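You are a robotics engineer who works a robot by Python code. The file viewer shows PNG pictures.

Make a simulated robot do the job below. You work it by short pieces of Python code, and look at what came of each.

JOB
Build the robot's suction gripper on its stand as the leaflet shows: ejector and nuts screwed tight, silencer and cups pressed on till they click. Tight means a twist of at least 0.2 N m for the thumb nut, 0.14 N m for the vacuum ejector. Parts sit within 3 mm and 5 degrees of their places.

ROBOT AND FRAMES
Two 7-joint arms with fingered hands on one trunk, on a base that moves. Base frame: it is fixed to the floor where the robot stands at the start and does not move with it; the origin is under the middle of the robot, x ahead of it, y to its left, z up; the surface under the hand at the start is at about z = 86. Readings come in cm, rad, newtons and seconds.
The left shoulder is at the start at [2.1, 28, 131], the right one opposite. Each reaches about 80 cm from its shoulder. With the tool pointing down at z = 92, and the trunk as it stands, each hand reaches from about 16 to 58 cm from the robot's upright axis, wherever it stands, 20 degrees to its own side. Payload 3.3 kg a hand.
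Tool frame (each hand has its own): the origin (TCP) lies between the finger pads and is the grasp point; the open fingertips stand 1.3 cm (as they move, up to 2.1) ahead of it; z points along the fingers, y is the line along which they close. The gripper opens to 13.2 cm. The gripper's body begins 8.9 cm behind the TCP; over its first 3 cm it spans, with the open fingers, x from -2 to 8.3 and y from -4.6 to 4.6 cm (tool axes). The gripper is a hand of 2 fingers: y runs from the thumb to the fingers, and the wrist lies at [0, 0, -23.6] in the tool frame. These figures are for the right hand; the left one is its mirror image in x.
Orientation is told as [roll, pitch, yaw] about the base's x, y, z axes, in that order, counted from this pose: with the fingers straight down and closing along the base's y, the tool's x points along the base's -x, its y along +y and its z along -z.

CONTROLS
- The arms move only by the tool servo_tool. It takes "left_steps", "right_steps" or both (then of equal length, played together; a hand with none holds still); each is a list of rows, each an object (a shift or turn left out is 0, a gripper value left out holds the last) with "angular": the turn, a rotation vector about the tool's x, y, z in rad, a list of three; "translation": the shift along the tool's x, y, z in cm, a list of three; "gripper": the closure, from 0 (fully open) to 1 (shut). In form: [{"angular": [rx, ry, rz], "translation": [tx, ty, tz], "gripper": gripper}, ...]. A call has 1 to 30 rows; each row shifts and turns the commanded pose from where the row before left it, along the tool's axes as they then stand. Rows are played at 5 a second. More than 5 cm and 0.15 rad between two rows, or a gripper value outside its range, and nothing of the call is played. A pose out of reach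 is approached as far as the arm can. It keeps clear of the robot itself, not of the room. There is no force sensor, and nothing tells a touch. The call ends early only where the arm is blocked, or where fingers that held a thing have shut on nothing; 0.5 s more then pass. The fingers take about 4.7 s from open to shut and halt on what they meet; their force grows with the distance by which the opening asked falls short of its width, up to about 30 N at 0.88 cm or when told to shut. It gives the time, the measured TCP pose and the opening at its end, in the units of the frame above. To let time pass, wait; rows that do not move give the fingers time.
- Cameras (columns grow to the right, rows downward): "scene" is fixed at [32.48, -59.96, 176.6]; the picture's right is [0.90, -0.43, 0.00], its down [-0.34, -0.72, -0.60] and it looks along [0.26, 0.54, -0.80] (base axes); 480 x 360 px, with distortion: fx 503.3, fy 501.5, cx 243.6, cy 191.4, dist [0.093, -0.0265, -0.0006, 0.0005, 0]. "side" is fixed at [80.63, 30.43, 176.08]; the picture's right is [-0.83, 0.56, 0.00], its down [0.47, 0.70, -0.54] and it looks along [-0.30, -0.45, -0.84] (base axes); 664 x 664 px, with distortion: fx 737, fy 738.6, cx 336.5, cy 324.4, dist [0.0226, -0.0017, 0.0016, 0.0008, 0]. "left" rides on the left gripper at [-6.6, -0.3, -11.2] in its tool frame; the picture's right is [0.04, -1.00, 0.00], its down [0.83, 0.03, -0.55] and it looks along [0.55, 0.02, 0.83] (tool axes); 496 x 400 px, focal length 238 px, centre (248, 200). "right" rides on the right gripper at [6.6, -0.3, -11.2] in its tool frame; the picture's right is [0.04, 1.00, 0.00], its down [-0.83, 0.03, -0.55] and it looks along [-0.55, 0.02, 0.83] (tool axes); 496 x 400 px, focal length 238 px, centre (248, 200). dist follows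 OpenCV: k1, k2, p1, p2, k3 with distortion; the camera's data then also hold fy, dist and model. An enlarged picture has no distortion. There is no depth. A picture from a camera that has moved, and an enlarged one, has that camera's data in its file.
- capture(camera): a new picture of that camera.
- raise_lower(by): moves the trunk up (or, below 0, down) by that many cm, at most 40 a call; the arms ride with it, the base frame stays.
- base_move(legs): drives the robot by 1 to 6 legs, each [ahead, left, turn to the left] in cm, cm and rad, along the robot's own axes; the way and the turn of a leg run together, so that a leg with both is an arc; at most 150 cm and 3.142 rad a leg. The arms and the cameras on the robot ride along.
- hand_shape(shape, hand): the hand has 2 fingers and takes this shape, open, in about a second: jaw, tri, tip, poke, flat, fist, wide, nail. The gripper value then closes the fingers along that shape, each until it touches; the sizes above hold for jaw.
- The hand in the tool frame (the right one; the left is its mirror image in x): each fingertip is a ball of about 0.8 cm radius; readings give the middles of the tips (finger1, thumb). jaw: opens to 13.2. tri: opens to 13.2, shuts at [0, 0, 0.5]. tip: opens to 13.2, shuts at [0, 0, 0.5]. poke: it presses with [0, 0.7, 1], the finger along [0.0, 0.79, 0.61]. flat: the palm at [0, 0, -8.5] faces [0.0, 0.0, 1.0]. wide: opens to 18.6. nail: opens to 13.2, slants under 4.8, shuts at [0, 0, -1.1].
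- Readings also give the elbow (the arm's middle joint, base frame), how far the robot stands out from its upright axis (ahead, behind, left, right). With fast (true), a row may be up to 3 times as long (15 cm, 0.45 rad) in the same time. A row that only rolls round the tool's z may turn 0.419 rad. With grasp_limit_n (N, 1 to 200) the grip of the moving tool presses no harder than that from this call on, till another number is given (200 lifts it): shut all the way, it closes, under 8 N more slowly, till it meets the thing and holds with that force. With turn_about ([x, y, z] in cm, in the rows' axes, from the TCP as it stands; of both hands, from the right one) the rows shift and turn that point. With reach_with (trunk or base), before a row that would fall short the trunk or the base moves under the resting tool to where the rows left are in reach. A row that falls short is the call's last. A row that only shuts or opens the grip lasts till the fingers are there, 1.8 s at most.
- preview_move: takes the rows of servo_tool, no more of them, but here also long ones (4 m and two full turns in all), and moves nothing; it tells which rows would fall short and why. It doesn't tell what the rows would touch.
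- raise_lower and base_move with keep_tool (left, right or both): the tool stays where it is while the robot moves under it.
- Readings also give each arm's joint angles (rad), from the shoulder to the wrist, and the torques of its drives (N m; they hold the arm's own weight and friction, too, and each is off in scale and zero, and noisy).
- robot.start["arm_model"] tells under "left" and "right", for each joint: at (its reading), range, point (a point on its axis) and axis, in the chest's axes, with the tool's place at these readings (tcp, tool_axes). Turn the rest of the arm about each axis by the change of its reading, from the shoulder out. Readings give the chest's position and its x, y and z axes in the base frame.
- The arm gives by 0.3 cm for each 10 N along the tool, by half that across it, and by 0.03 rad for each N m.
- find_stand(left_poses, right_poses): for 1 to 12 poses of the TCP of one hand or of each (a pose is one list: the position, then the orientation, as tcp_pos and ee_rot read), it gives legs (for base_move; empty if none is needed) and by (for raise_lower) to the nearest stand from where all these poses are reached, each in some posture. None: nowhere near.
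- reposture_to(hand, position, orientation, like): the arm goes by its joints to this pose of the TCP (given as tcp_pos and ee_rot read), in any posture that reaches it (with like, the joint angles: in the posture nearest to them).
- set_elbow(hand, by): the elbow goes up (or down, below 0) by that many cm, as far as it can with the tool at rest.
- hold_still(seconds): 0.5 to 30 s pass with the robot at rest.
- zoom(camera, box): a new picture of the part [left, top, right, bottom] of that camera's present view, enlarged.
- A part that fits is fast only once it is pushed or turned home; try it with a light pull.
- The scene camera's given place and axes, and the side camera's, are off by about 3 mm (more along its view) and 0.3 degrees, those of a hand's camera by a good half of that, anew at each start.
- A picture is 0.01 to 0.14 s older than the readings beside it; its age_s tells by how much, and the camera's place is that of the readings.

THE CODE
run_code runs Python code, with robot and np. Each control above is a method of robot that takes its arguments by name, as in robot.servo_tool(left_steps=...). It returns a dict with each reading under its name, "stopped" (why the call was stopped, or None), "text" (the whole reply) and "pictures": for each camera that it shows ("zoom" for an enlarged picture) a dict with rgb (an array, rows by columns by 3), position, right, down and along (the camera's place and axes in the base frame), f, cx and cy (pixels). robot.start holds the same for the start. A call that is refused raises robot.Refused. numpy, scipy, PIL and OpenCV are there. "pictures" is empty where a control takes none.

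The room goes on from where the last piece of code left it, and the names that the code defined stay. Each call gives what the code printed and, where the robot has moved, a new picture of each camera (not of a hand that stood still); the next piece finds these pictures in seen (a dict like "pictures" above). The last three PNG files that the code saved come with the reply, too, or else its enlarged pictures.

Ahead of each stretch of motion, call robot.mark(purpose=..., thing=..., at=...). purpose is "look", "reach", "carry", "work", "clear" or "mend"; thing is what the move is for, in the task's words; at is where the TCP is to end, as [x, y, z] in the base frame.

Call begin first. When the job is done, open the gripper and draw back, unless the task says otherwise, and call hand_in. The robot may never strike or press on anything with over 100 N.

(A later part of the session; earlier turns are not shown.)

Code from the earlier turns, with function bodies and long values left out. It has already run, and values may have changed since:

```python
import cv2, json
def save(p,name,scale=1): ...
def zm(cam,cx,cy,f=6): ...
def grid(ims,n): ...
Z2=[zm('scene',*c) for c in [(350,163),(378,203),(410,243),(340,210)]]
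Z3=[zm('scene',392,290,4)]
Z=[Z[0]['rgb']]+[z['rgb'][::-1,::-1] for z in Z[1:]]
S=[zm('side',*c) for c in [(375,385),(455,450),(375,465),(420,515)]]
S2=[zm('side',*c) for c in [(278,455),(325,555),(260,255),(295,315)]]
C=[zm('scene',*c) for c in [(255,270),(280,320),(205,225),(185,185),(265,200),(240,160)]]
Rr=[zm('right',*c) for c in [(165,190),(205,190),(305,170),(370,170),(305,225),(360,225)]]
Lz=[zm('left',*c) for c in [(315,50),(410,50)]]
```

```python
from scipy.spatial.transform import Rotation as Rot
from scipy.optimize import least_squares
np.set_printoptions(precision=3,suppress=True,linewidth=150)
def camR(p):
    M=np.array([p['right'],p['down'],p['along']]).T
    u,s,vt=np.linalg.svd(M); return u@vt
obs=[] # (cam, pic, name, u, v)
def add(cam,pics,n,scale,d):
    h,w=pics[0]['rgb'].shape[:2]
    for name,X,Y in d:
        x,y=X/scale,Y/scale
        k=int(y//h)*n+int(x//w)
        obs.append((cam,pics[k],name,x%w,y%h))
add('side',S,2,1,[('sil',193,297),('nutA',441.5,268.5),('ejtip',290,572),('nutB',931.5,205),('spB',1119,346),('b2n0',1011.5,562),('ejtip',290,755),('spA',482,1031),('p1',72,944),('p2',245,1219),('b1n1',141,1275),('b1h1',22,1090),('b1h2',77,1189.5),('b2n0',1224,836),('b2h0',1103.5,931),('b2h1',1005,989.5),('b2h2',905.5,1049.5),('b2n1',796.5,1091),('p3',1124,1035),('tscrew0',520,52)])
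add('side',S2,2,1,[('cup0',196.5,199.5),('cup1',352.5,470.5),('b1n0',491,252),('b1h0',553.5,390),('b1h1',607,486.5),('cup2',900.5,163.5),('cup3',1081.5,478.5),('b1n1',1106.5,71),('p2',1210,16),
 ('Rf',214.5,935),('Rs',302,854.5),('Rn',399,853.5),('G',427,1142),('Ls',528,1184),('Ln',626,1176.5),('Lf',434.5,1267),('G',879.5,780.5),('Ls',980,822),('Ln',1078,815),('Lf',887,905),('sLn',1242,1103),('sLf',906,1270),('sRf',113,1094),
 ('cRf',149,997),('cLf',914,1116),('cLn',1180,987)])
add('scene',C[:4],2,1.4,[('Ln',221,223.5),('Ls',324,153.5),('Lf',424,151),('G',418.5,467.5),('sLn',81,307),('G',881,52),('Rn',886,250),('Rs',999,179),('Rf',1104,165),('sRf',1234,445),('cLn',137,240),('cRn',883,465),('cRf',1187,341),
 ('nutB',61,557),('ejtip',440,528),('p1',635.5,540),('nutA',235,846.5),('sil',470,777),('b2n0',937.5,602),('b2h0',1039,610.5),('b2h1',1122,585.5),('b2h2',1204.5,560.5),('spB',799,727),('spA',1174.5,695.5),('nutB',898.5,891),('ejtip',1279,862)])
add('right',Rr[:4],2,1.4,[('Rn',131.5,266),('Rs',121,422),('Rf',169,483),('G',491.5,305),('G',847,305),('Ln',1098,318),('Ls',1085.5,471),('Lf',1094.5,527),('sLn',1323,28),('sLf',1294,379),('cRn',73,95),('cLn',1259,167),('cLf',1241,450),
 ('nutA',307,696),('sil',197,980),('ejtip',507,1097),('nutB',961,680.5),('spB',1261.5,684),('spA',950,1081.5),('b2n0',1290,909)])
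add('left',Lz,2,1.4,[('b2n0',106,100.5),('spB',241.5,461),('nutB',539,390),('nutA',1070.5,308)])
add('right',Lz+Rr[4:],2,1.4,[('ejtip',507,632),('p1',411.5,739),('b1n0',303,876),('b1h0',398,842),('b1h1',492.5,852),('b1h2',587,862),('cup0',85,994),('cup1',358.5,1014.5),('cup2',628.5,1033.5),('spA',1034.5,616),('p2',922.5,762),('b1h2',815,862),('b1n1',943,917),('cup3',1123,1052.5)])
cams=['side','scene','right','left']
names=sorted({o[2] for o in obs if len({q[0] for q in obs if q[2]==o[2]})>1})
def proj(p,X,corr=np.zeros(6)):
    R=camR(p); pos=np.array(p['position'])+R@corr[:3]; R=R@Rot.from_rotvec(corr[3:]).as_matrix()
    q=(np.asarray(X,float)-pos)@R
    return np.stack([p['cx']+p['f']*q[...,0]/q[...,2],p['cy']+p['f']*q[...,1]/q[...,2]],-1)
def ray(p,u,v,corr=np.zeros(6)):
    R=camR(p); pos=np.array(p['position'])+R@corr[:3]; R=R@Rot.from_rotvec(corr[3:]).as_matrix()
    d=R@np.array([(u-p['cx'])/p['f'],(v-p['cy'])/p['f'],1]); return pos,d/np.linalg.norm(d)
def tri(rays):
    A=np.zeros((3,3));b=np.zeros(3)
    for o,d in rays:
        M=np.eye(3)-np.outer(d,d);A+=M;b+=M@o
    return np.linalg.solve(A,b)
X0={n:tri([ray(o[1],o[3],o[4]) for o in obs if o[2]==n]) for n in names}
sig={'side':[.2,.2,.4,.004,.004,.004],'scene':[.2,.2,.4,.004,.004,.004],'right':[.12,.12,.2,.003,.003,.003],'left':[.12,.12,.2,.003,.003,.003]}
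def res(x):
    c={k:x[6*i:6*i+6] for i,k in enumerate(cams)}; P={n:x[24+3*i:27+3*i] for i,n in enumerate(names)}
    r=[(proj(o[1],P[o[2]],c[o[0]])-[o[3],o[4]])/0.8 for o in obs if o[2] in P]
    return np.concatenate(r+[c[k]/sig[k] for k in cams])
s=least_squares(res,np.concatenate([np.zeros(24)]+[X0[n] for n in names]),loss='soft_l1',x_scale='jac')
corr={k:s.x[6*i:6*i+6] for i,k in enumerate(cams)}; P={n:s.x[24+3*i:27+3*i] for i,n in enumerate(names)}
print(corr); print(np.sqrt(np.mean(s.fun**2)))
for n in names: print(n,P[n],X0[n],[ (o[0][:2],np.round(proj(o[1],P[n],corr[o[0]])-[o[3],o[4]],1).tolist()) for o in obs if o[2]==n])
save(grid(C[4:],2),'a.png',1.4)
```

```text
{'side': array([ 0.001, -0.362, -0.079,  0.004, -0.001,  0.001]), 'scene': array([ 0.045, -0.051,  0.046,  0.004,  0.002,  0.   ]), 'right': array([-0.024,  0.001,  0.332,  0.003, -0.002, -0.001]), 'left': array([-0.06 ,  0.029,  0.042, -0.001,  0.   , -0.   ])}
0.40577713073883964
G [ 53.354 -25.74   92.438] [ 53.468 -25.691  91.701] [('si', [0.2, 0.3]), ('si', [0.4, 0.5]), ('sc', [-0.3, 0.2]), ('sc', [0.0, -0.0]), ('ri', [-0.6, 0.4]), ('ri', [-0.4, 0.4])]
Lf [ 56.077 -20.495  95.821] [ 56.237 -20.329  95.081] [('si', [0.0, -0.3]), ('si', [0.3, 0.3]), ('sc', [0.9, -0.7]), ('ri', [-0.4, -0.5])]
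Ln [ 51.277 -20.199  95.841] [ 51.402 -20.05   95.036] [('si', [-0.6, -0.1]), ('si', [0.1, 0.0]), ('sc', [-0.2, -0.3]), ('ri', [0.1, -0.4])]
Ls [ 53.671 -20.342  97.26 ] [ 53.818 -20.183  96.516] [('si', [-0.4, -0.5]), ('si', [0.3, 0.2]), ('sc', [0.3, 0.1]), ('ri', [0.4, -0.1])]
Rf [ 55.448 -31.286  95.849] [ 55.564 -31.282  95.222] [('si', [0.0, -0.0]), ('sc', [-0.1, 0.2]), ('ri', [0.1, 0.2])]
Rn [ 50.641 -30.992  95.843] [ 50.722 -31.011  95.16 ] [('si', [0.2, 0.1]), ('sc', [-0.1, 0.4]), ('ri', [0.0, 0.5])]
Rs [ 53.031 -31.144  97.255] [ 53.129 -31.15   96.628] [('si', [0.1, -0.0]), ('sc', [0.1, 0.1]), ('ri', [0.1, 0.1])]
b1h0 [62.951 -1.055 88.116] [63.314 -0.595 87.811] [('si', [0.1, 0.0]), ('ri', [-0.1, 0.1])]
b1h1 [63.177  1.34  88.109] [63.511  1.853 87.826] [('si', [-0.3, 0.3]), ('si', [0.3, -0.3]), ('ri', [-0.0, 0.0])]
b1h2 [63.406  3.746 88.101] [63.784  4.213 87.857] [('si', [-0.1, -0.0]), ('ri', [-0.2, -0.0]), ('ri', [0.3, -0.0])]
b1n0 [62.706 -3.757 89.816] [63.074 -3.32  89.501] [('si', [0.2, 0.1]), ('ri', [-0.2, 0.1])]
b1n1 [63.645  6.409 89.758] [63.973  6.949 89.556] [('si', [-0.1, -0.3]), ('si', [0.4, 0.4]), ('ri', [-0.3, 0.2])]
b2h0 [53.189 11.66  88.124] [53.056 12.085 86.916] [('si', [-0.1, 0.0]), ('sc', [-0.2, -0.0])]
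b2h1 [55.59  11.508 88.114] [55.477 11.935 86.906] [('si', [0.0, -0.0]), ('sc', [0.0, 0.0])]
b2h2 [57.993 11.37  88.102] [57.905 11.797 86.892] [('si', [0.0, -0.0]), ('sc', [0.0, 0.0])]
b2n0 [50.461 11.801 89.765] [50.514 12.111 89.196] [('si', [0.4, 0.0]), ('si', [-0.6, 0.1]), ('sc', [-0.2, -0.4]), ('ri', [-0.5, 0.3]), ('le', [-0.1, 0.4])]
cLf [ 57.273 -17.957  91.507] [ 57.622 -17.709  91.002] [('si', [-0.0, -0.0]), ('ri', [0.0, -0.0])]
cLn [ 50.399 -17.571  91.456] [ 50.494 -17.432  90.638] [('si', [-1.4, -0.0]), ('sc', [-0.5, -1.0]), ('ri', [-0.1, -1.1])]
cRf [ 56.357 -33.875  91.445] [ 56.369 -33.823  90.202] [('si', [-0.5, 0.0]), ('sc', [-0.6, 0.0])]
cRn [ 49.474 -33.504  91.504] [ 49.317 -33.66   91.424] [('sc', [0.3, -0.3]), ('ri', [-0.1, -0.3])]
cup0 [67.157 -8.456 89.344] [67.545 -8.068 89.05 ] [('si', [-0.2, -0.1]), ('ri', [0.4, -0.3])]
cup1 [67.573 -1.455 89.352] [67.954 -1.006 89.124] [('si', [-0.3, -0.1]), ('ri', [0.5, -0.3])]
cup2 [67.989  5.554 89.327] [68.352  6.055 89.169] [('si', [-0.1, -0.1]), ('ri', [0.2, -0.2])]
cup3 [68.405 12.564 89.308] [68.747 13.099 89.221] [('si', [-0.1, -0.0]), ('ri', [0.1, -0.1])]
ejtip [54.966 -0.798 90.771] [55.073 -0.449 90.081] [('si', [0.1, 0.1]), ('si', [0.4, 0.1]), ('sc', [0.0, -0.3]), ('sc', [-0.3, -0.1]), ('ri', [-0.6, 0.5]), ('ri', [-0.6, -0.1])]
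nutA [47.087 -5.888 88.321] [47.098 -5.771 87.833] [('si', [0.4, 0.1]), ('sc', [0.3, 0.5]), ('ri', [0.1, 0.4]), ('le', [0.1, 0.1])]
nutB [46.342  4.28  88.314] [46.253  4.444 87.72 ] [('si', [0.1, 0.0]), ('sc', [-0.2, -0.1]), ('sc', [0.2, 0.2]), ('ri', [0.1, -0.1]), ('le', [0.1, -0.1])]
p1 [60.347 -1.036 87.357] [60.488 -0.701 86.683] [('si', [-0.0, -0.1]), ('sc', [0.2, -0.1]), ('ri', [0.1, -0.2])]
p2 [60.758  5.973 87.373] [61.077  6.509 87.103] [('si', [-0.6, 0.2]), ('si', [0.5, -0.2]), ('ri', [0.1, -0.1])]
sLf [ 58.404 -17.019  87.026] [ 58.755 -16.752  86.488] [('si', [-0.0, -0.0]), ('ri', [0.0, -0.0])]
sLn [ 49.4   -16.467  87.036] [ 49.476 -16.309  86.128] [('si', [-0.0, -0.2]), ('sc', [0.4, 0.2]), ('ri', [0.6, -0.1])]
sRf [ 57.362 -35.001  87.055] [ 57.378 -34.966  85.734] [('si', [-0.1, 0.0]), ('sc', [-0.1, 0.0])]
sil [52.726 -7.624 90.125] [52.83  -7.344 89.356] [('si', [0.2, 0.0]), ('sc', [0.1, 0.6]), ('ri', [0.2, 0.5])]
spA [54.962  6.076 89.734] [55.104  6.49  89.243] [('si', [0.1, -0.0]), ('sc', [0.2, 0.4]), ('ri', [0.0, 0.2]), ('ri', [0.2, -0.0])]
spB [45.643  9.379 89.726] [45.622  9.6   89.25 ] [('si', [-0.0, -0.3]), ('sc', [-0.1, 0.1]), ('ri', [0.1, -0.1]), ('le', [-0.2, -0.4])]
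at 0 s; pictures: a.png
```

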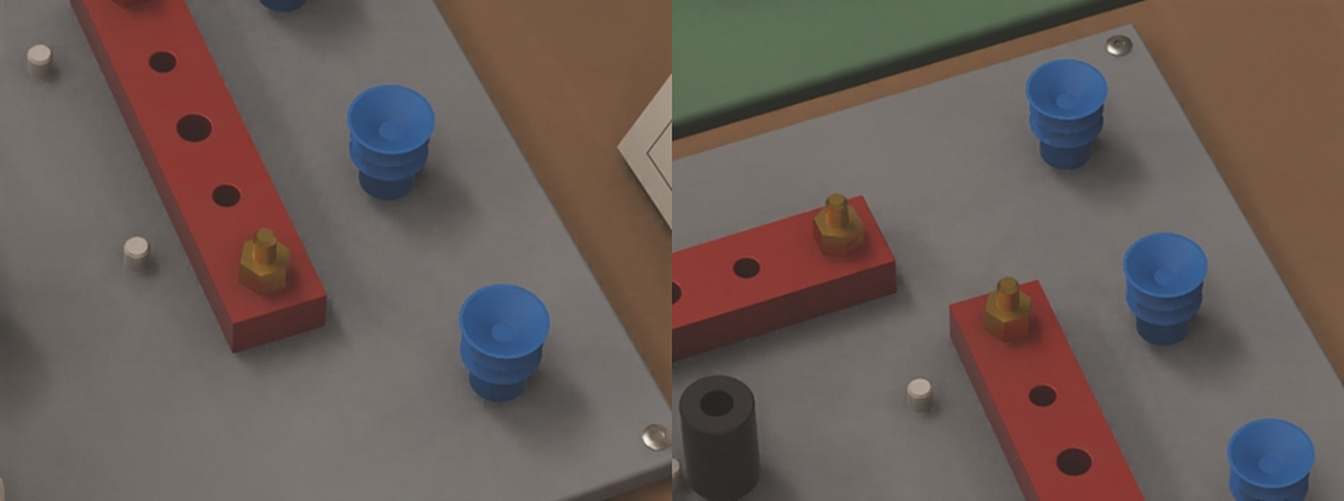

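```python
F=[zm('side',430,130,3),zm('side',460,180,6)]
save(grid(F,2),'a.png',1)
F2=[zm('scene',150,210,3),zm('scene',110,300,2),zm('right',320,60,2.5),zm('left',290,150,2.5)]
save(grid(F2,2),'b.png',1.3)
poses=[[53.3,-25.7,94,0,0,0],[53,-31,101,0,0,0],[68.4,12.6,89,0,0,0],[67.2,-8.5,89,0,0,0],[45.6,9.4,89,0,0,0],[48,-30.8,98,0,0,0],[63.2,1.3,88,0,0,1.5]]
r=robot.find_stand(right_poses=poses); print(r['text'])
```

```text
legs: [[7.5, 7.5, 0.0], [0.0, 0.0, 1.047]]
by: 0.0
at 0 s; pictures: scene, side, a.png, b.png
```

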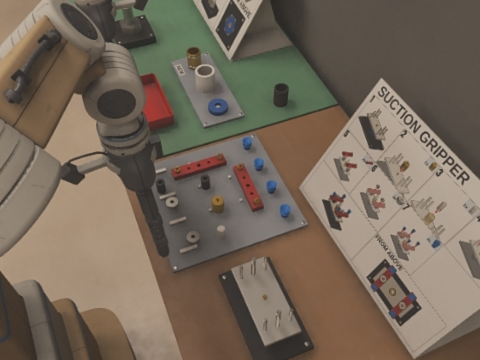

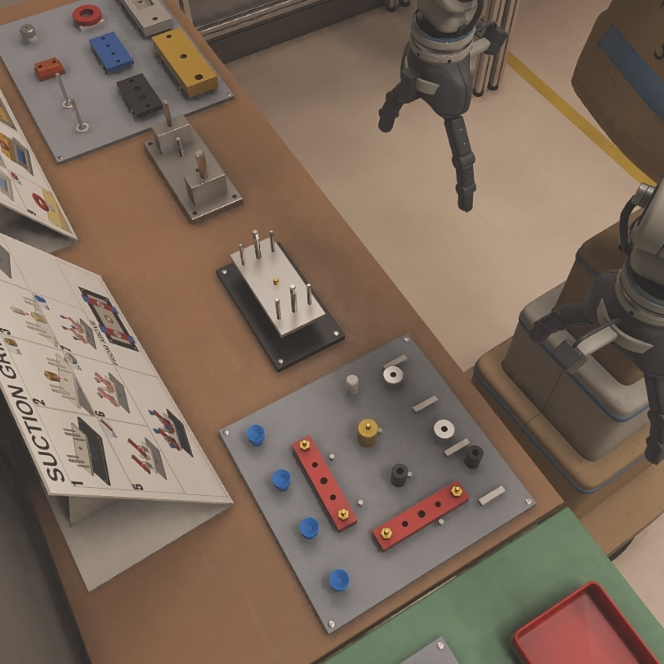

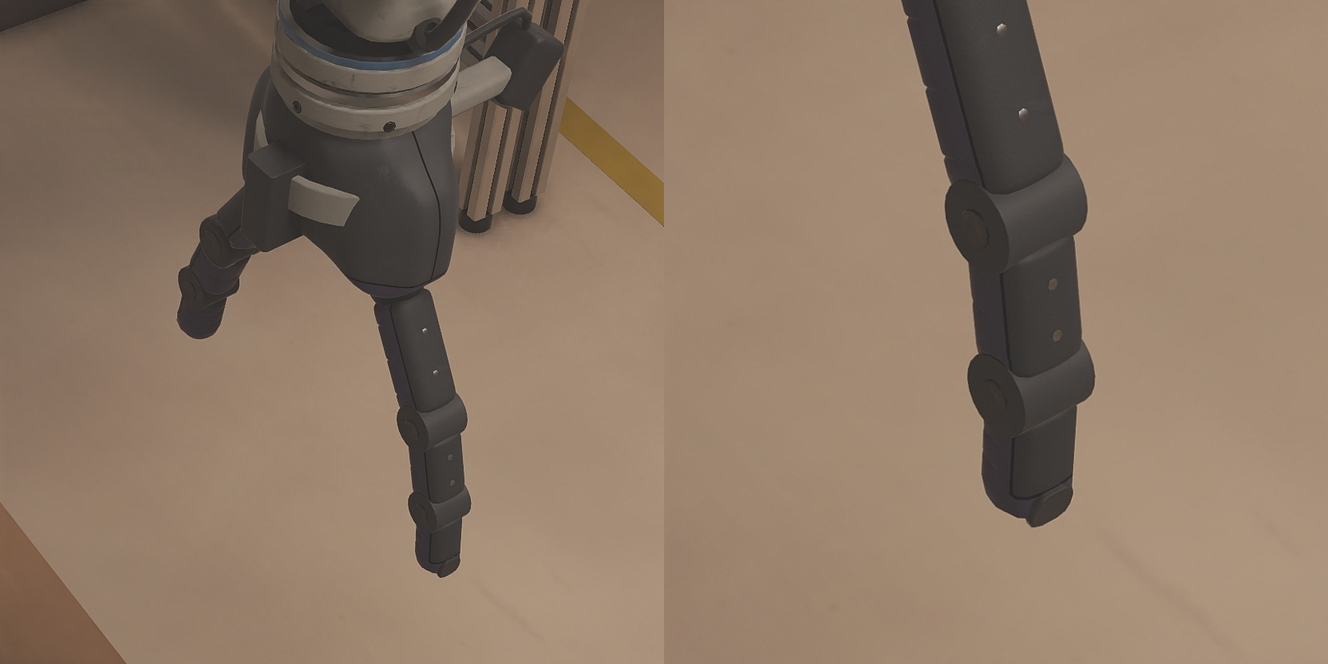

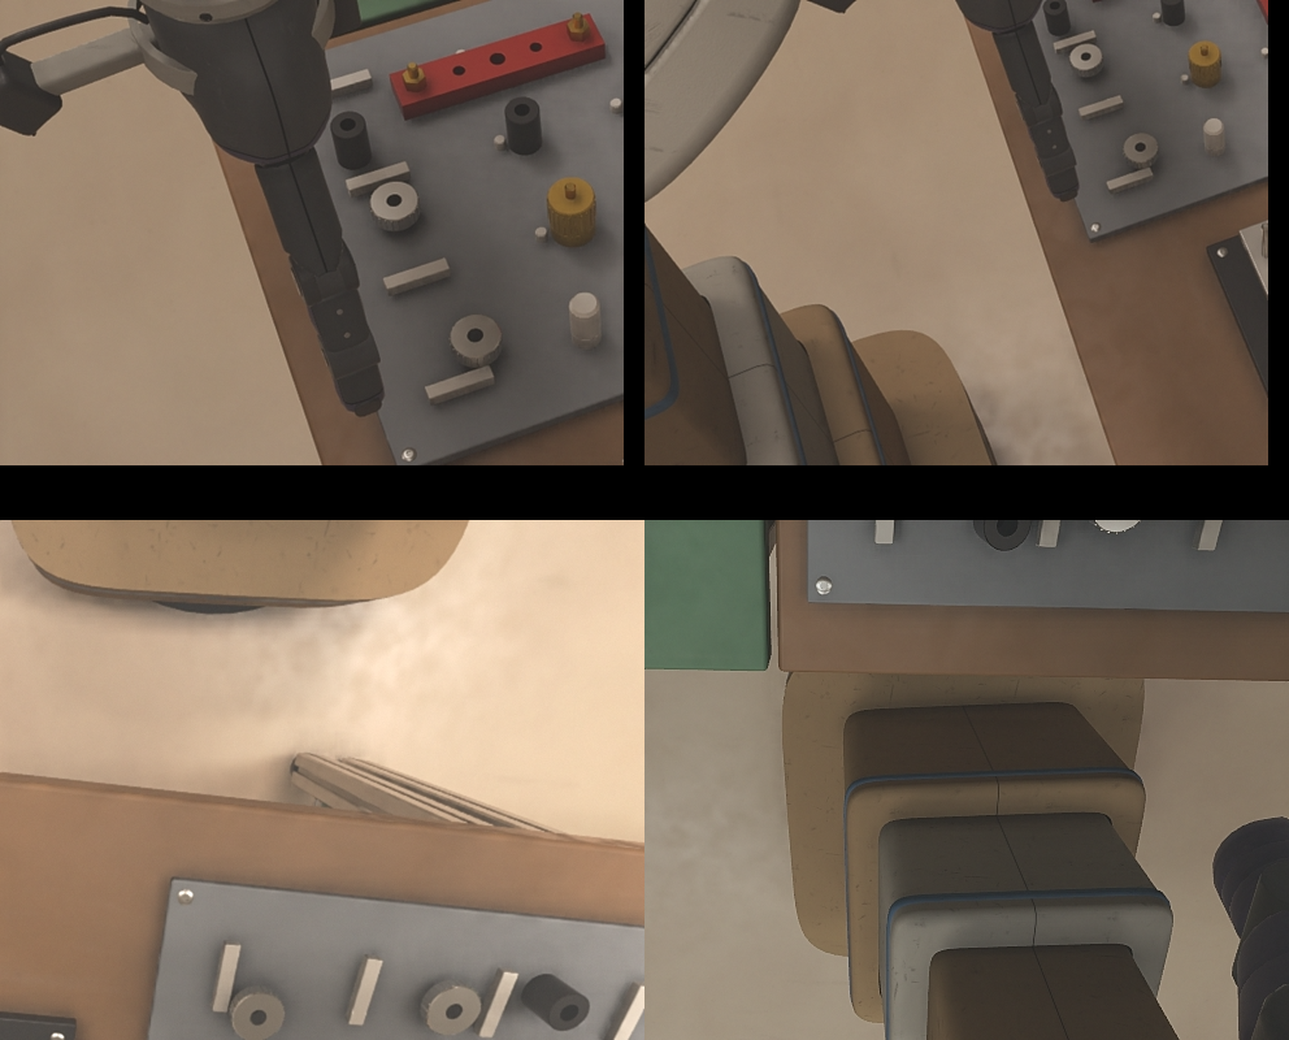

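```python
def onz(p,u,v,z,c=np.zeros(6)):
    o,d=ray(p,u,v,c); return o+d*(z-o[2])/d[2]
st=robot.start['pictures']
print({k:v for k,v in st['side'].items() if k!='rgb'})
pr=F2[2]
print('leg foot',onz(pr,298/1.3,755/1.3-400,0), 'leg', [onz(pr,550/1.3,830/1.3-400,z) for z in (40,60,70)])
for z in (15,25,30):
    print('base',z,[onz(pr,x/1.3,y/1.3-400,z) for x,y in [(20,530),(50,570),(200,590),(380,597),(440,570),(465,525)]])
print('edge',[onz(st['right'],*q,86.2) for q in [(5,55),(250,81),(455,104)]])
pl=F2[3]
print('col',[onz(pl,x/1.3-496,y/1.3-400,25) for x,y in [(785,700),(800,930),(1143,700)]])
# leaflet corners
a=tri([ray(st['side'],232,503),ray(st['scene'],300,187),ray(st['right'],293,256)]); b=tri([ray(st['side'],51,495),ray(st['scene'],381,78)]); print('leaflet',a,b, onz(st['scene'],412,356,a[2]))
def cyl(im,p,c,r,z0,z1,cr,col=(0,255,0),sc=1):
    t=np.linspace(0,2*np.pi,60)
    for z in (z0,z1):
        q=proj(p,np.stack([c[0]+r*np.cos(t),c[1]+r*np.sin(t),0*t+z],-1),cr)*sc
        for k in q: cv2.circle(im,(int(k[0]),int(k[1])),0,col,-1)
def up(p,sc=2): return cv2.resize(p['rgb'],None,fx=sc,fy=sc,interpolation=cv2.INTER_CUBIC)
ims=[]
for p,cam in [(S[0],'side'),(S[2],'side'),(C[2],'scene'),(C[4],'scene')]:
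    im=up(p,1 if cam=='side' else 1.38); sc=1 if cam=='side' else 1.38
    zt=86.9
    cyl(im,p,P['sil'],0.85,zt,89.9,corr[cam],sc=sc)
    cyl(im,p,P['ejtip'],1.35,zt,89.9,corr[cam],sc=sc)
    cyl(im,p,P['nutA'],1.4,zt,88.31,corr[cam],sc=sc)
    cyl(im,p,P['spA'],1.0,zt,89.73,corr[cam],sc=sc)
    cyl(im,p,P['cup0'],1.15,89.34,89.34,corr[cam],sc=sc);cyl(im,p,P['cup0'],0.75,zt,zt,corr[cam],sc=sc)
    ims.append(im)
save(grid(ims,2),'a.png',1.2)
```

```text
{'position': array([ 80.63,  30.43, 176.08]), 'right': array([-0.831,  0.557,  0.   ]), 'down': array([ 0.469,  0.7  , -0.538]), 'along': array([-0.3  , -0.447, -0.843]), 'f': 737.0, 'cx': 336.5, 'cy': 324.4, 'fy': 738.6, 'dist': array([ 0.023, -0.002,  0.002,  0.001,  0.   ]), 'model': 'radial', 'age_s': 0.088}
leg foot [42.362 15.569  0.   ] leg [array([44.791, 33.42 , 40.   ]), array([41.739, 22.204, 60.   ]), array([40.213, 16.596, 70.   ])]
base 15 [array([ 20.146, -23.427,  15.   ]), array([ 23.566, -20.026,  15.   ]), array([24.714, -2.636, 15.   ]), array([24.534, 18.37 , 15.   ]), array([21.793, 24.624, 15.   ]), array([17.739, 26.257, 15.   ])]
base 25 [array([ 21.161, -22.707,  25.   ]), array([ 24.276, -19.609,  25.   ]), array([25.322, -3.772, 25.   ]), array([25.158, 15.358, 25.   ]), array([22.662, 21.053, 25.   ]), array([18.97 , 22.541, 25.   ])]
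base 30 [array([ 21.669, -22.347,  30.   ]), array([ 24.631, -19.401,  30.   ]), array([25.626, -4.34 , 30.   ]), array([25.47 , 13.852, 30.   ]), array([23.096, 19.268, 30.   ]), array([19.585, 20.682, 30.   ])]
edge [array([ 34.553, -50.777,  86.2  ]), array([ 36.56 , -14.833,  86.2  ]), array([38.603, 18.517, 86.2  ])]
col [array([20.179, 23.765, 25.   ]), array([-15.414,  24.012,  25.   ]), array([ 18.314, -22.852,  25.   ])]
leaflet [74.264 -2.718 85.886] [ 89.298  -2.841 111.743] [ 73.218 -45.346  85.886]
at 0 s; pictures: a.png
```

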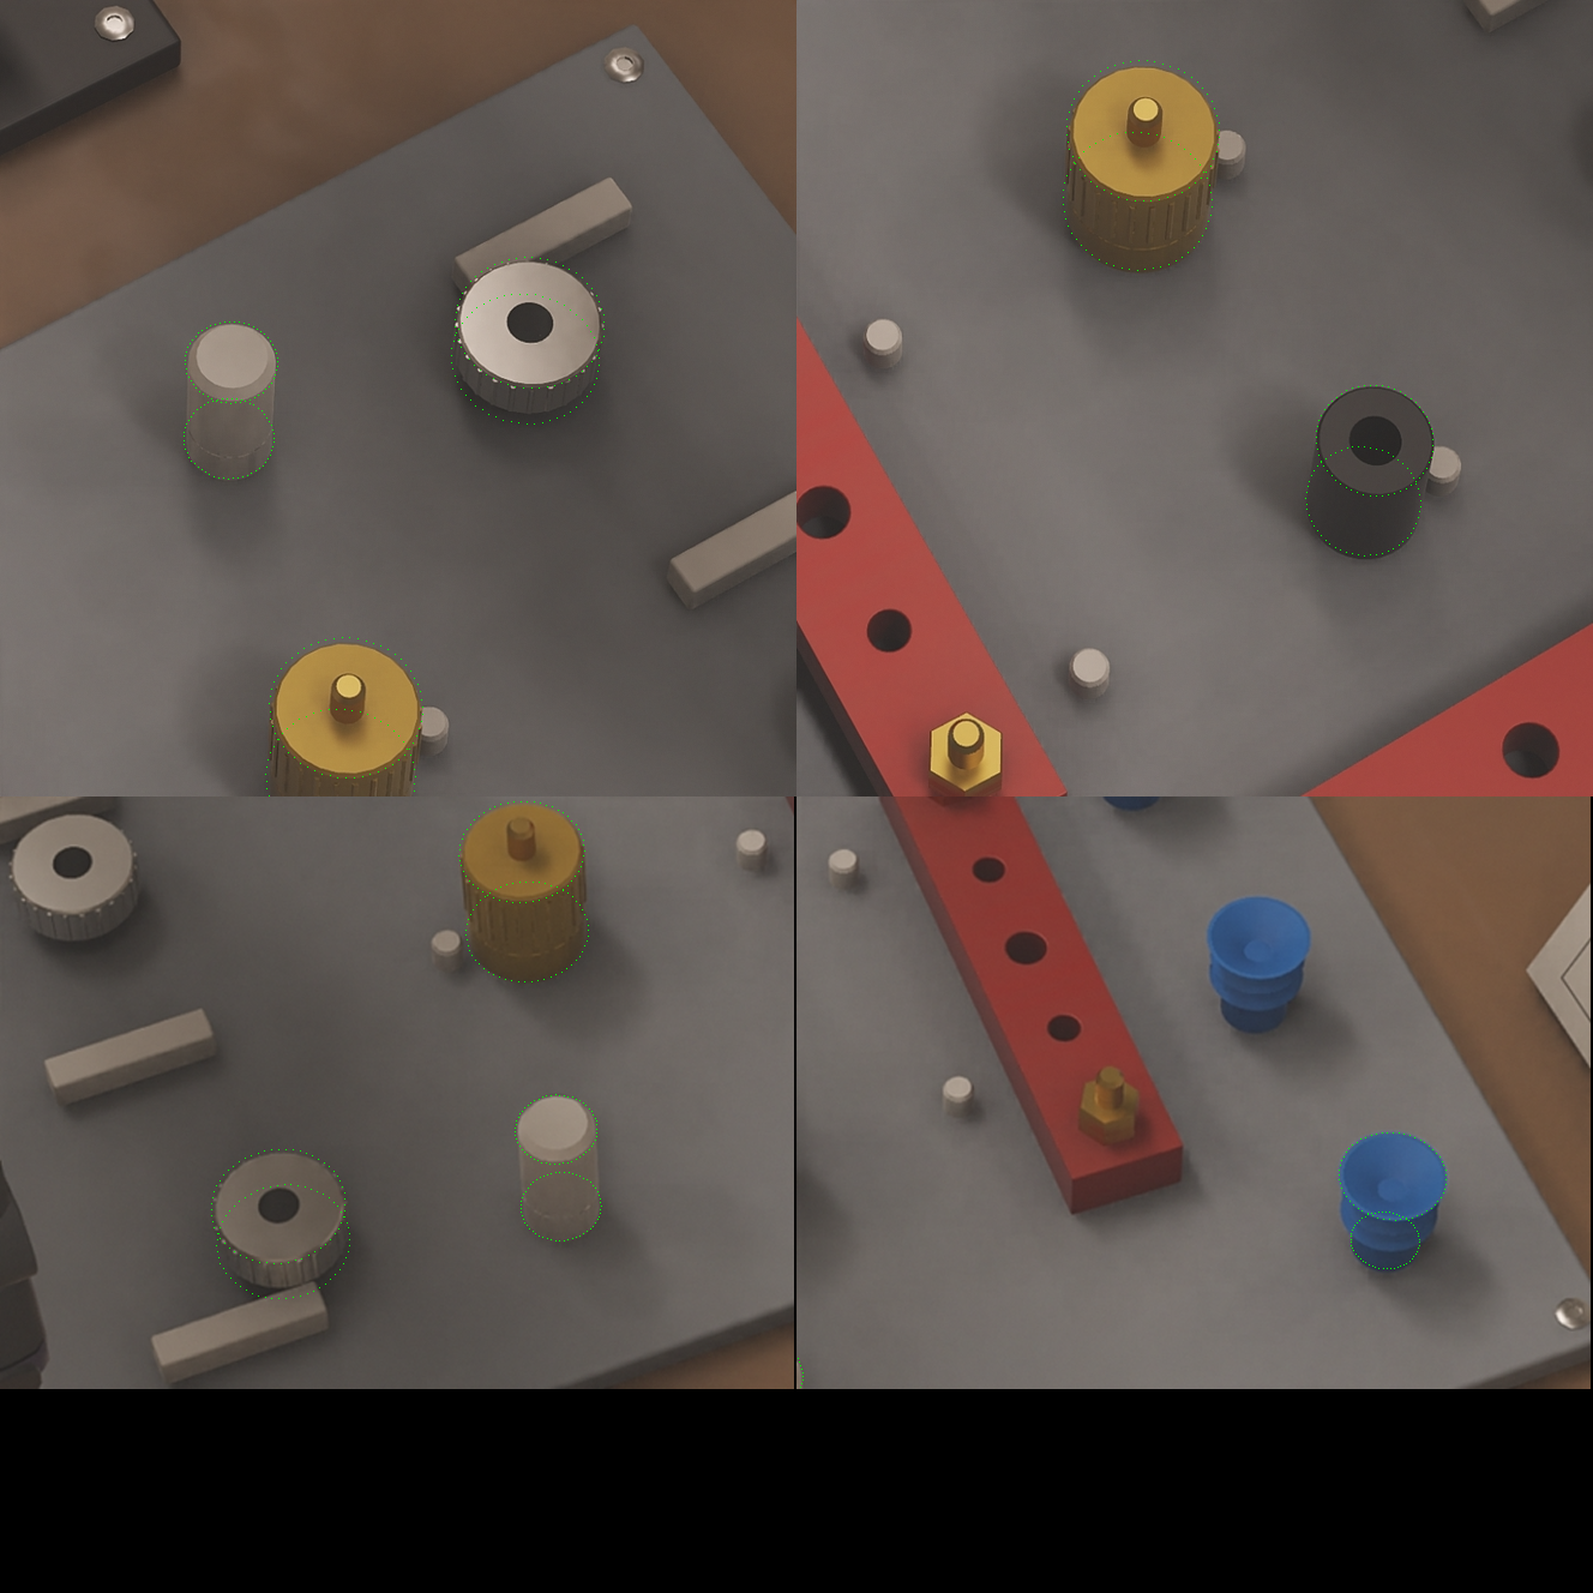

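```python
AM=robot.start['arm_model']['left']
q0=np.array(AM['at']); rng=np.array(AM['range']); PT=np.array(AM['point']); AX=np.array(AM['axis']); AX/=np.linalg.norm(AX,axis=1)[:,None]
def fk(q):
    R=np.eye(3);t=np.zeros(3);pts=[]
    for i in range(7):
        pts.append(R@PT[i]+t)
        Ri=Rot.from_rotvec(AX[i]*(q[i]-q0[i])).as_matrix(); ti=PT[i]-Ri@PT[i]
        t=R@ti+t;R=R@Ri
    return R@np.array(AM['tcp'])+t,R@np.array(AM['tool_axes']).T,np.array(pts)
R0=np.diag([-1.,1,-1])
def Rt(yaw,roll=0,pitch=0): return Rot.from_euler('xyz',[roll,pitch,yaw]).as_matrix()@R0
def ikm(p,base,zc=131,qi=None):
    Rb=Rot.from_euler('z',base[2]).as_matrix(); pc=Rb.T@(np.array(p)-[base[0],base[1],zc])-[0.7,0,0]
    def f(x):
        q=np.r_[x,0]; t,R,_=fk(q)
        m=np.minimum(x-rng[:6,0],rng[:6,1]-x)
        return np.r_[(t-pc)*3,(R[:,2]-[0,0,-1])*100,np.maximum(0.5-m,0),0.03*(x-q0[:6])]
    s=least_squares(f,q0[:6],bounds=(rng[:6,0],rng[:6,1]))
    x=s.x; m=np.minimum(x-rng[:6,0],rng[:6,1]-x); t,R,pts=fk(np.r_[x,0]); R=Rb@R
    return np.linalg.norm(s.fun[:6]),m.min(),x,np.degrees(np.arctan2(-R[0,1],R[1,1])),Rb@pts[3]+[base[0],base[1],zc]
T={'ej':[55,-.8,89],'G':[53.3,-25.7,94],'Rs':[53,-31,101],'Rfar':[58.1,-31.5,100],'Lnear':[48.6,-20,98],'cup3':[68.4,12.6,88.5],'cup0':[67.2,-8.5,88.5],'spB':[45.6,9.4,89],'nutA':[47,-6,88]}
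for base in [(17,-30,-0.15),(14,-29,-0.3),(18,-30,-0.06)]:
    print(base)
    for k,p in T.items():
        e,m,x,y,el=ikm(p,base); print(' ',k,round(e,2),round(m,2),x,round(y),el.round())
r=robot.find_stand(left_poses=[p+[0,0,1.0] for p in T.values()]); print(r['text'])
for nm,(u,v) in {'a':(253,133),'b':(265,170),'c':(280,205)}.items(): pass
save(grid([zm('side',570,330,3),zm('scene',70,310,3)],2),'a.png')
```

```text
(17, -30, -0.15)
  ej 0.0 0.42 [ 1.576  0.856 -2.117  1.861 -1.049 -0.142] 116 [ 46.  15. 130.]
  G 0.0 0.44 [ 1.735  0.042 -2.111  1.673 -1.026  0.116] 79 [ 51.  -8. 135.]
  Rs 0.0 0.29 [ 1.93  -0.112 -2.072  1.589 -1.021  0.352] 74 [ 49. -12. 140.]
  Rfar 0.01 0.24 [ 1.852 -0.158 -2.122  1.291 -1.062  0.429] 86 [ 49. -14. 138.]
  Lnear 0.0 0.41 [ 1.894  0.214 -2.112  2.099 -1.012  0.055] 68 [ 51.  -3. 139.]
  cup3 0.0 0.41 [ 1.453  0.688 -2.119  0.763 -1.051  0.366] 160 [ 49.  10. 127.]
  cup0 0.0 0.43 [ 1.521  0.38  -2.117  1.107 -1.039  0.202] 126 [ 51.   2. 128.]
  spB 0.0 0.38 [ 1.511  1.367 -2.091  2.132 -1.075 -0.303] 132 [ 35.  24. 129.]
  nutA 0.0 0.36 [ 1.505  0.739 -2.136  2.156 -1.07  -0.36 ] 95 [ 48.  12. 128.]
(14, -29, -0.3)
  ej 0.0 0.41 [ 1.57   1.033 -2.112  1.906 -1.056 -0.168] 115 [ 47.  15. 130.]
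  G 0.0 0.44 [ 1.739  0.198 -2.129  1.724 -1.029  0.091] 77 [ 52.  -8. 135.]
  Rs 0.0 0.44 [ 1.933  0.039 -2.112  1.643 -1.022  0.329] 71 [ 50. -12. 140.]
  Rfar 0.0 0.4 [ 1.857  0.006 -2.147  1.361 -1.061  0.399] 84 [ 50. -13. 138.]
  Lnear 0.0 0.37 [ 1.893  0.366 -2.134  2.142 -1.04   0.03 ] 66 [ 52.  -3. 139.]
  cup3 0.0 0.43 [ 1.462  0.897 -2.103  0.881 -1.034  0.321] 158 [ 49.  12. 128.]
  cup0 0.0 0.43 [ 1.528  0.567 -2.11   1.192 -1.033  0.167] 124 [ 52.   3. 129.]
  spB 0.0 0.35 [ 1.47   1.544 -2.069  2.163 -1.06  -0.321] 132 [ 35.  24. 129.]
  nutA 0.0 0.32 [ 1.487  0.898 -2.128  2.195 -1.073 -0.389] 93 [ 49.  12. 128.]
(18, -30, -0.06)
  ej 0.0 0.42 [ 1.579  0.726 -2.117  1.793 -1.042 -0.104] 117 [ 46.  14. 130.]
  G 0.0 0.34 [ 1.722 -0.06  -2.093  1.588 -1.037  0.147] 82 [ 50.  -8. 134.]
  Rs 0.01 0.19 [ 1.922 -0.215 -2.054  1.5   -1.032  0.384] 77 [ 47. -12. 140.]
  Rfar 0.01 0.12 [ 1.841 -0.282 -2.125  1.175 -1.069  0.478] 90 [ 47. -14. 137.]
  Lnear 0.0 0.47 [ 1.895  0.118 -2.1    2.03  -0.996  0.089] 71 [ 49.  -3. 139.]
  cup3 0.01 0.39 [ 1.415  0.477 -2.166  0.524 -1.075  0.481] 164 [ 48.   8. 125.]
  cup0 0.0 0.41 [ 1.502  0.227 -2.128  0.963 -1.052  0.26 ] 129 [ 50.   0. 128.]
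  spB 0.0 0.39 [ 1.537  1.228 -2.105  2.088 -1.074 -0.276] 131 [ 35.  24. 129.]
  nutA 0.0 0.41 [ 1.52   0.627 -2.136  2.098 -1.061 -0.319] 96 [ 47.  12. 128.]
legs: [[22.5, -22.5, 0.0], [0.0, 0.0, -0.262]]
by: 0.0
at 0 s; pictures: scene, side, a.png
```

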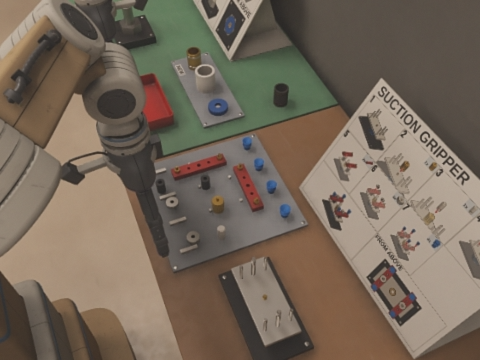

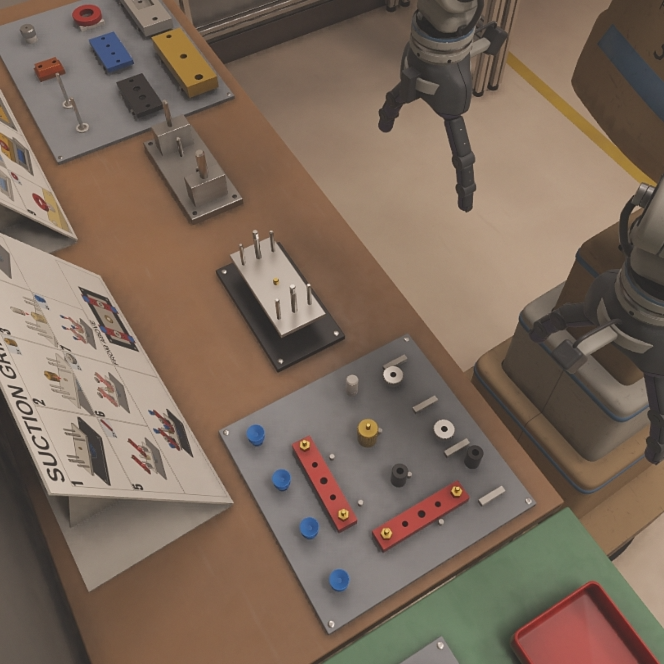

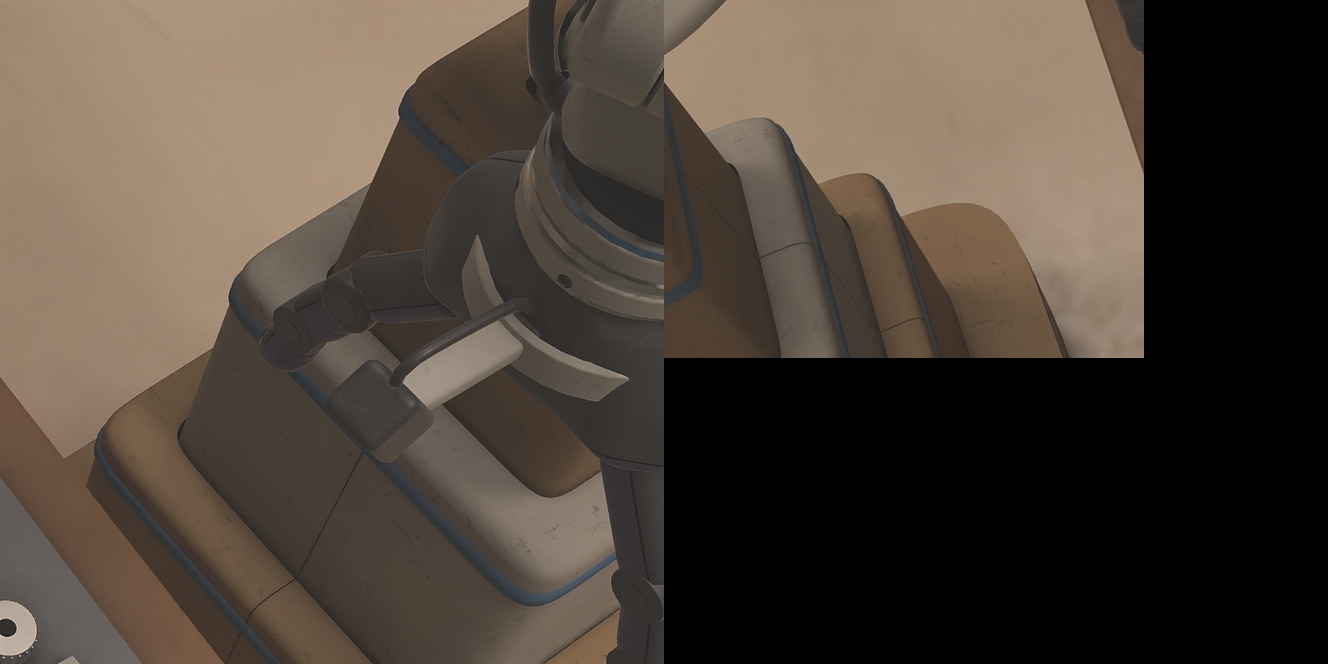

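```python
th=-0.35
V=np.array([[np.sin(th)/th,-(1-np.cos(th))/th],[(1-np.cos(th))/th,np.sin(th)/th]])
al=np.linalg.solve(V,[13,-34]); print(al)
robot.mark(purpose='reach',thing='vacuum ejector',at=[55,-0.8,89.3])
r=robot.base_move(legs=[[float(al[0]),float(al[1]),th]]); print(r['text']); last=r
```

```text
[ 18.817 -31.377]
clock: 2.7
left_tcp_pos: [58.78, -33.17, 115.33]
left_ee_rot: [0.0, 0.001, -0.354]
left_finger_gap: 13.19
left_shape: jaw
left_fingertips: [[0.02, 7.39, 0.42], [-0.05, -7.46, 0.48]]
left_joint angles: [2.145, 0.209, -1.936, 1.415, -1.436, 0.581, -2.0]
left_joint torques: [14.16, 1.1, 5.04, -2.26, 0.02, -0.08, -0.05]
left_elbow: [49.19, -14.0, 145.84]
right_tcp_pos: [43.28, -61.53, 115.7]
right_ee_rot: [-0.001, 0.002, -0.356]
right_finger_gap: 13.19
right_shape: jaw
right_fingertips: [[0.06, 7.39, 0.5], [-0.11, -7.38, 0.53]]
right_joint angles: [2.299, 0.229, -2.025, 1.726, -1.197, 0.649, 1.459]
right_joint torques: [11.61, 0.48, 4.33, -2.59, 0.01, -0.02, 0.02]
right_elbow: [24.92, -72.43, 149.12]
trunk travel left (down, up): [-59.1, 16.9]
robot x, y, heading: [13.05, -34.23, -0.355]
stands out: [52.0, 28.7, 38.4, 38.5]
chest position: [13.5, -34.41, 130.98]
chest axes: [[0.9377, -0.3473, -0.0099], [0.3473, 0.9377, 0.0005], [0.0091, -0.0039, 1.0]]
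at 3 s; pictures: scene, right, left, side
```

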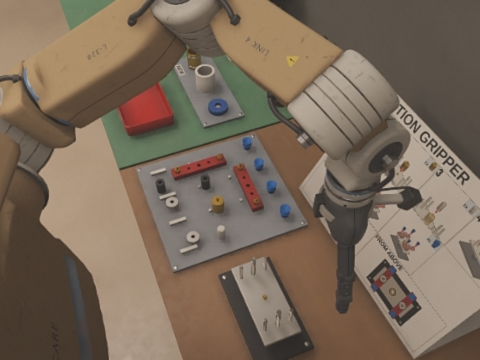

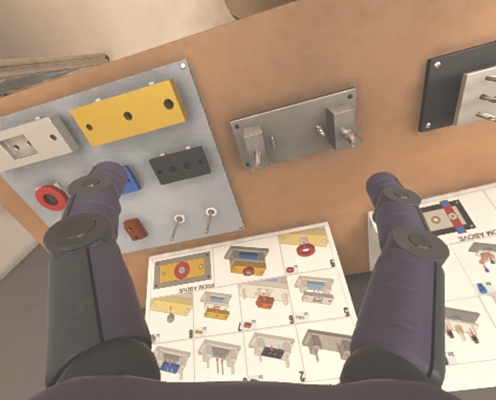

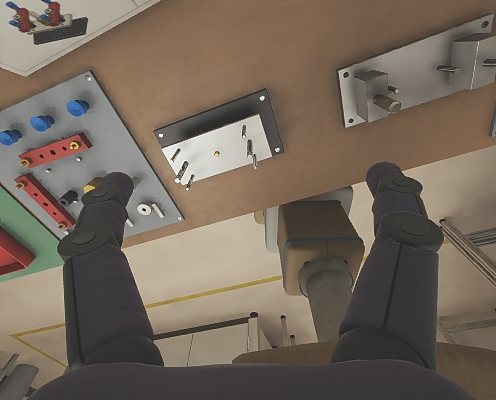

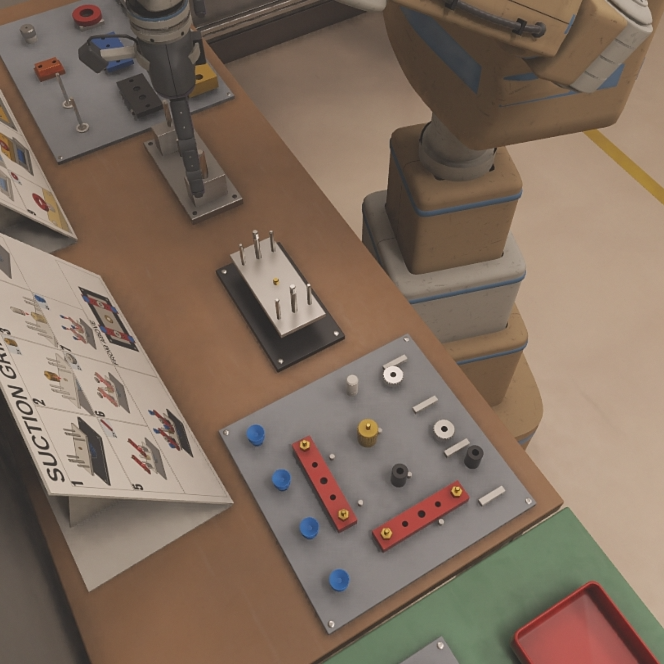

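```python
def campic(cam):
    return robot.capture(camera=cam)['pictures'][cam]
def zat(cam,X,f=6,base=None):
    p=base or campic(cam)
    u,v=proj(p,X,corr[cam]); return zm(cam,u,v,f)
def crop(p,u,v,half,size):
    sc=size/(2*half)
    M=np.array([[sc,0,-(u-half)*sc+0.5*sc-0.5],[0,sc,-(v-half)*sc+0.5*sc-0.5]])
    q=dict(p); q['rgb']=cv2.warpAffine(p['rgb'],M,(size,size),flags=cv2.INTER_CUBIC); q['f']=p['f']*sc; q['cx']=(p['cx']-(u-half))*sc; q['cy']=(p['cy']-(v-half))*sc
    return q
def bright(im,g=0.7): return (255*(im/255.)**g).astype(np.uint8)
def tiles(cam,ns,half=25,size=200,n=5):
    b=campic(cam); out=[];ims=[]
    for k in ns:
        z=zat(cam,P[k],6,b); u,v=proj(z,P[k],corr[cam]); q=crop(z,u,v,half,size); out.append(q)
        im=q['rgb'].copy(); cv2.drawMarker(im,(size//2,size//2),(0,255,0),cv2.MARKER_CROSS,7,1); cv2.putText(im,k,(3,14),0,.5,(255,255,0),1); ims.append(im)
    return out,grid(ims,n)
ns=['G','Rf','Rs','Lf','Ls','sRf','sLf','b1n0','b1h1','nutA']
TL,g=tiles('left',ns); save(g,'a.png')
```

```text
at 3 s; pictures: a.png
```

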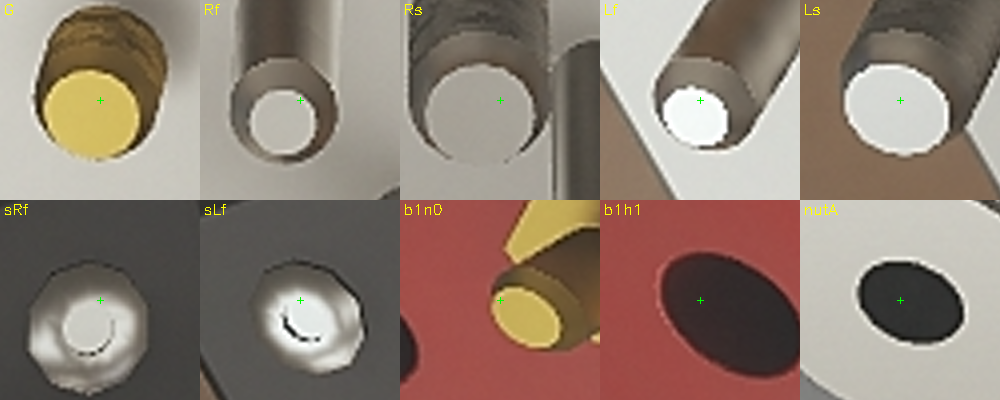

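```python
add('left',TL,5,1,[('G',91,115),('Rf',282.5,122.5),('Rs',480,115),('Lf',694.5,116.5),('Ls',897,109.5),('b1n0',526,317),('b1h1',733,315),('nutA',911,302.5)])
add('scene',C[4:],2,1.4,[('b1h2',162,61.5),('b1h1',193.5,127.5),('b1h0',226,195.5),('b1n0',265.5,237.5),('cup1',391,120),('cup0',505,321),('cup3',1066.5,90.5),('cup2',1165,265.5),('b1n1',1008,285),('b2n1',836.5,201.5),('p2',919,387),('p1',136,246)])
level=[['cup0','cup1','cup2','cup3'],['Lf','Ln','Rf','Rn'],['Ls','Rs'],['b1h0','b1h1','b1h2','b2h0','b2h1','b2h2'],['spA','spB'],['nutA','nutB']]
def key(o): return (o[0],)+tuple(np.round(o[1]['position'],2))
def BA(verbose=True):
    global corr,shot
    nm=sorted({o[2] for o in obs if len({key(q) for q in obs if q[2]==o[2]})>1})
    sh=sorted({key(o) for o in obs if o[0] in('left','right')})
    n0=24+6*len(sh); O=[o for o in obs if o[2] in nm]
    RR=np.array([camR(o[1]) for o in O]); PP=np.array([o[1]['position'] for o in O]); ff=np.array([o[1]['f'] for o in O])
    uv=np.array([[(o[3]-o[1]['cx']),(o[4]-o[1]['cy'])] for o in O])/ff[:,None]
    w=np.array([{'side':4452/.5,'scene':3012/.5,'left':1442/.6,'right':1442/.6}[o[0]] for o in O])
    ci=np.array([cams.index(o[0]) for o in O]); si=np.array([sh.index(key(o)) if key(o) in sh else len(sh) for o in O]); pi=np.array([nm.index(o[2]) for o in O])
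    def res(x):
        c=x[:24].reshape(4,6); s_=np.vstack([x[24:n0].reshape(-1,6),np.zeros(6)]); X=x[n0:].reshape(-1,3)
        cc=c[ci]+s_[si]
        q=np.einsum('nij,ni->nj',RR,X[pi]-PP)-cc[:,:3]; q=Rot.from_rotvec(-cc[:,3:]).apply(q)
        r=[((q[:,:2]/q[:,2:]-uv)*w[:,None]).ravel()]+[c[i]/sig[k] for i,k in enumerate(cams)]+[(s_[:-1]/[.04,.04,.04,.0012,.0012,.0012]).ravel()]
        for L in level:
            z=np.array([X[nm.index(k),2] for k in L]); r.append((z-z.mean())/0.01)
        return np.concatenate(r)
    x0=np.concatenate([corr[k] for k in cams]+[np.zeros(6*len(sh))]+[P[k] if k in P else tri([ray(o[1],o[3],o[4],corr[o[0]]) for o in O if o[2]==k]) for k in nm])
    s=least_squares(res,x0,x_scale='jac')
    corr={k:s.x[6*i:6*i+6] for i,k in enumerate(cams)}; shot=s.x[24:n0].reshape(-1,6)
    for i,k in enumerate(nm): P[k]=s.x[n0+3*i:n0+3*i+3]
    cov=np.linalg.inv(s.jac.T@s.jac); i=n0+3*nm.index('G')
    print('rms',np.sqrt(np.mean(s.fun**2)),'sdG',np.sqrt(np.diag(cov)[i:i+3]))
    if verbose: print(corr); print(shot); print({k:P[k].round(2).tolist() for k in nm})
BA()
def Rof(r): return Rot.from_euler('xyz',r['left_ee_rot']).as_matrix()@R0
cmd={'p':np.array(last['left_tcp_pos'],float),'R':Rof(last),'yaw':last['left_ee_rot'][2]}
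def gval(gap): return float(np.clip(1-gap/13.2,0,1))
def rows_for(poses):
    p,R=cmd['p'],cmd['R']; rows=[]
    for q in poses:
        p1=np.array(q[0],float); R1=Rt(q[1],*(q[3] if len(q)>3 else ()))
        row={'translation':(R.T@(p1-p)).tolist(),'angular':Rot.from_matrix(R.T@R1).as_rotvec().tolist()}
        if q[2] is not None: row['gripper']=q[2]
        rows.append(row); p,R=p1,R1
    return rows
def line(p0,y0,p1,y1,g=None,step=4.0,ang=0.14,n=None):
    p0=np.array(p0,float);p1=np.array(p1,float)
    n=n or max(1,int(np.ceil(max(np.linalg.norm(p1-p0)/step,abs(y1-y0)/ang))))
    return [(p0+(p1-p0)*k/n,y0+(y1-y0)*k/n,g) for k in range(1,n+1)]
for yaw in (np.radians(180),np.radians(240)):
    ps=line(cmd['p'],cmd['yaw'],[55,-0.8,96],yaw,ang=0.3)+line([55,-0.8,96],yaw,[55,-0.8,89],yaw)+line([55,-0.8,89],yaw,[55,-3,102],yaw,step=14)+line([55,-3,102],yaw,[53.3,-25.7,102],yaw,step=8)+[([53.3,-25.7,94],yaw,None)]
    print(robot.preview_move(left_steps=rows_for(ps))['text'])
```

```text
rms 0.5868349998745409 sdG [0.103 0.083 0.12 ]
{'side': array([ 0.046, -0.322,  0.095,  0.003, -0.   ,  0.001]), 'scene': array([ 0.004, -0.119,  0.319,  0.004,  0.002,  0.001]), 'right': array([ 0.073,  0.034,  0.381,  0.002, -0.   ,  0.   ]), 'left': array([ 0.012,  0.03 , -0.071, -0.001, -0.004, -0.002])}
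[[-0.01   0.009  0.013 -0.     0.    -0.001]
 [ 0.011 -0.006 -0.016  0.    -0.001  0.   ]
 [ 0.008  0.004  0.015  0.    -0.     0.   ]]
{'G': [53.35, -25.56, 92.49], 'Lf': [56.06, -20.32, 95.87], 'Ln': [51.27, -20.03, 95.88], 'Ls': [53.66, -20.18, 97.29], 'Rf': [55.43, -31.09, 95.88], 'Rn': [50.64, -30.8, 95.88], 'Rs': [53.03, -30.95, 97.28], 'b1h0': [62.91, -0.93, 88.21], 'b1h1': [63.14, 1.46, 88.2], 'b1h2': [63.36, 3.86, 88.2], 'b1n0': [62.67, -3.63, 89.88], 'b1n1': [63.61, 6.51, 89.86], 'b2h0': [53.17, 11.74, 88.21], 'b2h1': [55.57, 11.59, 88.21], 'b2h2': [57.97, 11.45, 88.2], 'b2n0': [50.46, 11.88, 89.86], 'b2n1': [60.65, 11.27, 89.84], 'cLf': [57.25, -17.79, 91.56], 'cLn': [50.39, -17.41, 91.51], 'cRf': [56.34, -33.67, 91.48], 'cRn': [49.48, -33.3, 91.54], 'cup0': [67.11, -8.32, 89.4], 'cup1': [67.52, -1.34, 89.4], 'cup2': [67.93, 5.66, 89.4], 'cup3': [68.34, 12.64, 89.4], 'ejtip': [54.95, -0.68, 90.85], 'nutA': [47.09, -5.76, 88.4], 'nutB': [46.35, 4.38, 88.41], 'p1': [60.31, -0.91, 87.46], 'p2': [60.73, 6.08, 87.49], 'sLf': [58.38, -16.85, 87.1], 'sLn': [49.4, -16.3, 87.11], 'sRf': [57.34, -34.79, 87.11], 'sil': [52.72, -7.49, 90.2], 'spA': [54.95, 6.17, 89.82], 'spB': [45.65, 9.47, 89.82]}
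every row is in reach
left fingertips at the last pose, as now bent (base frame): [[53.1, -33.0, 93.7], [53.2, -18.1, 93.7]]
every row is in reach
left fingertips at the last pose, as now bent (base frame): [[59.6, -29.3, 93.6], [46.7, -21.9, 93.6]]
at 3 s; pictures: scene, side
```

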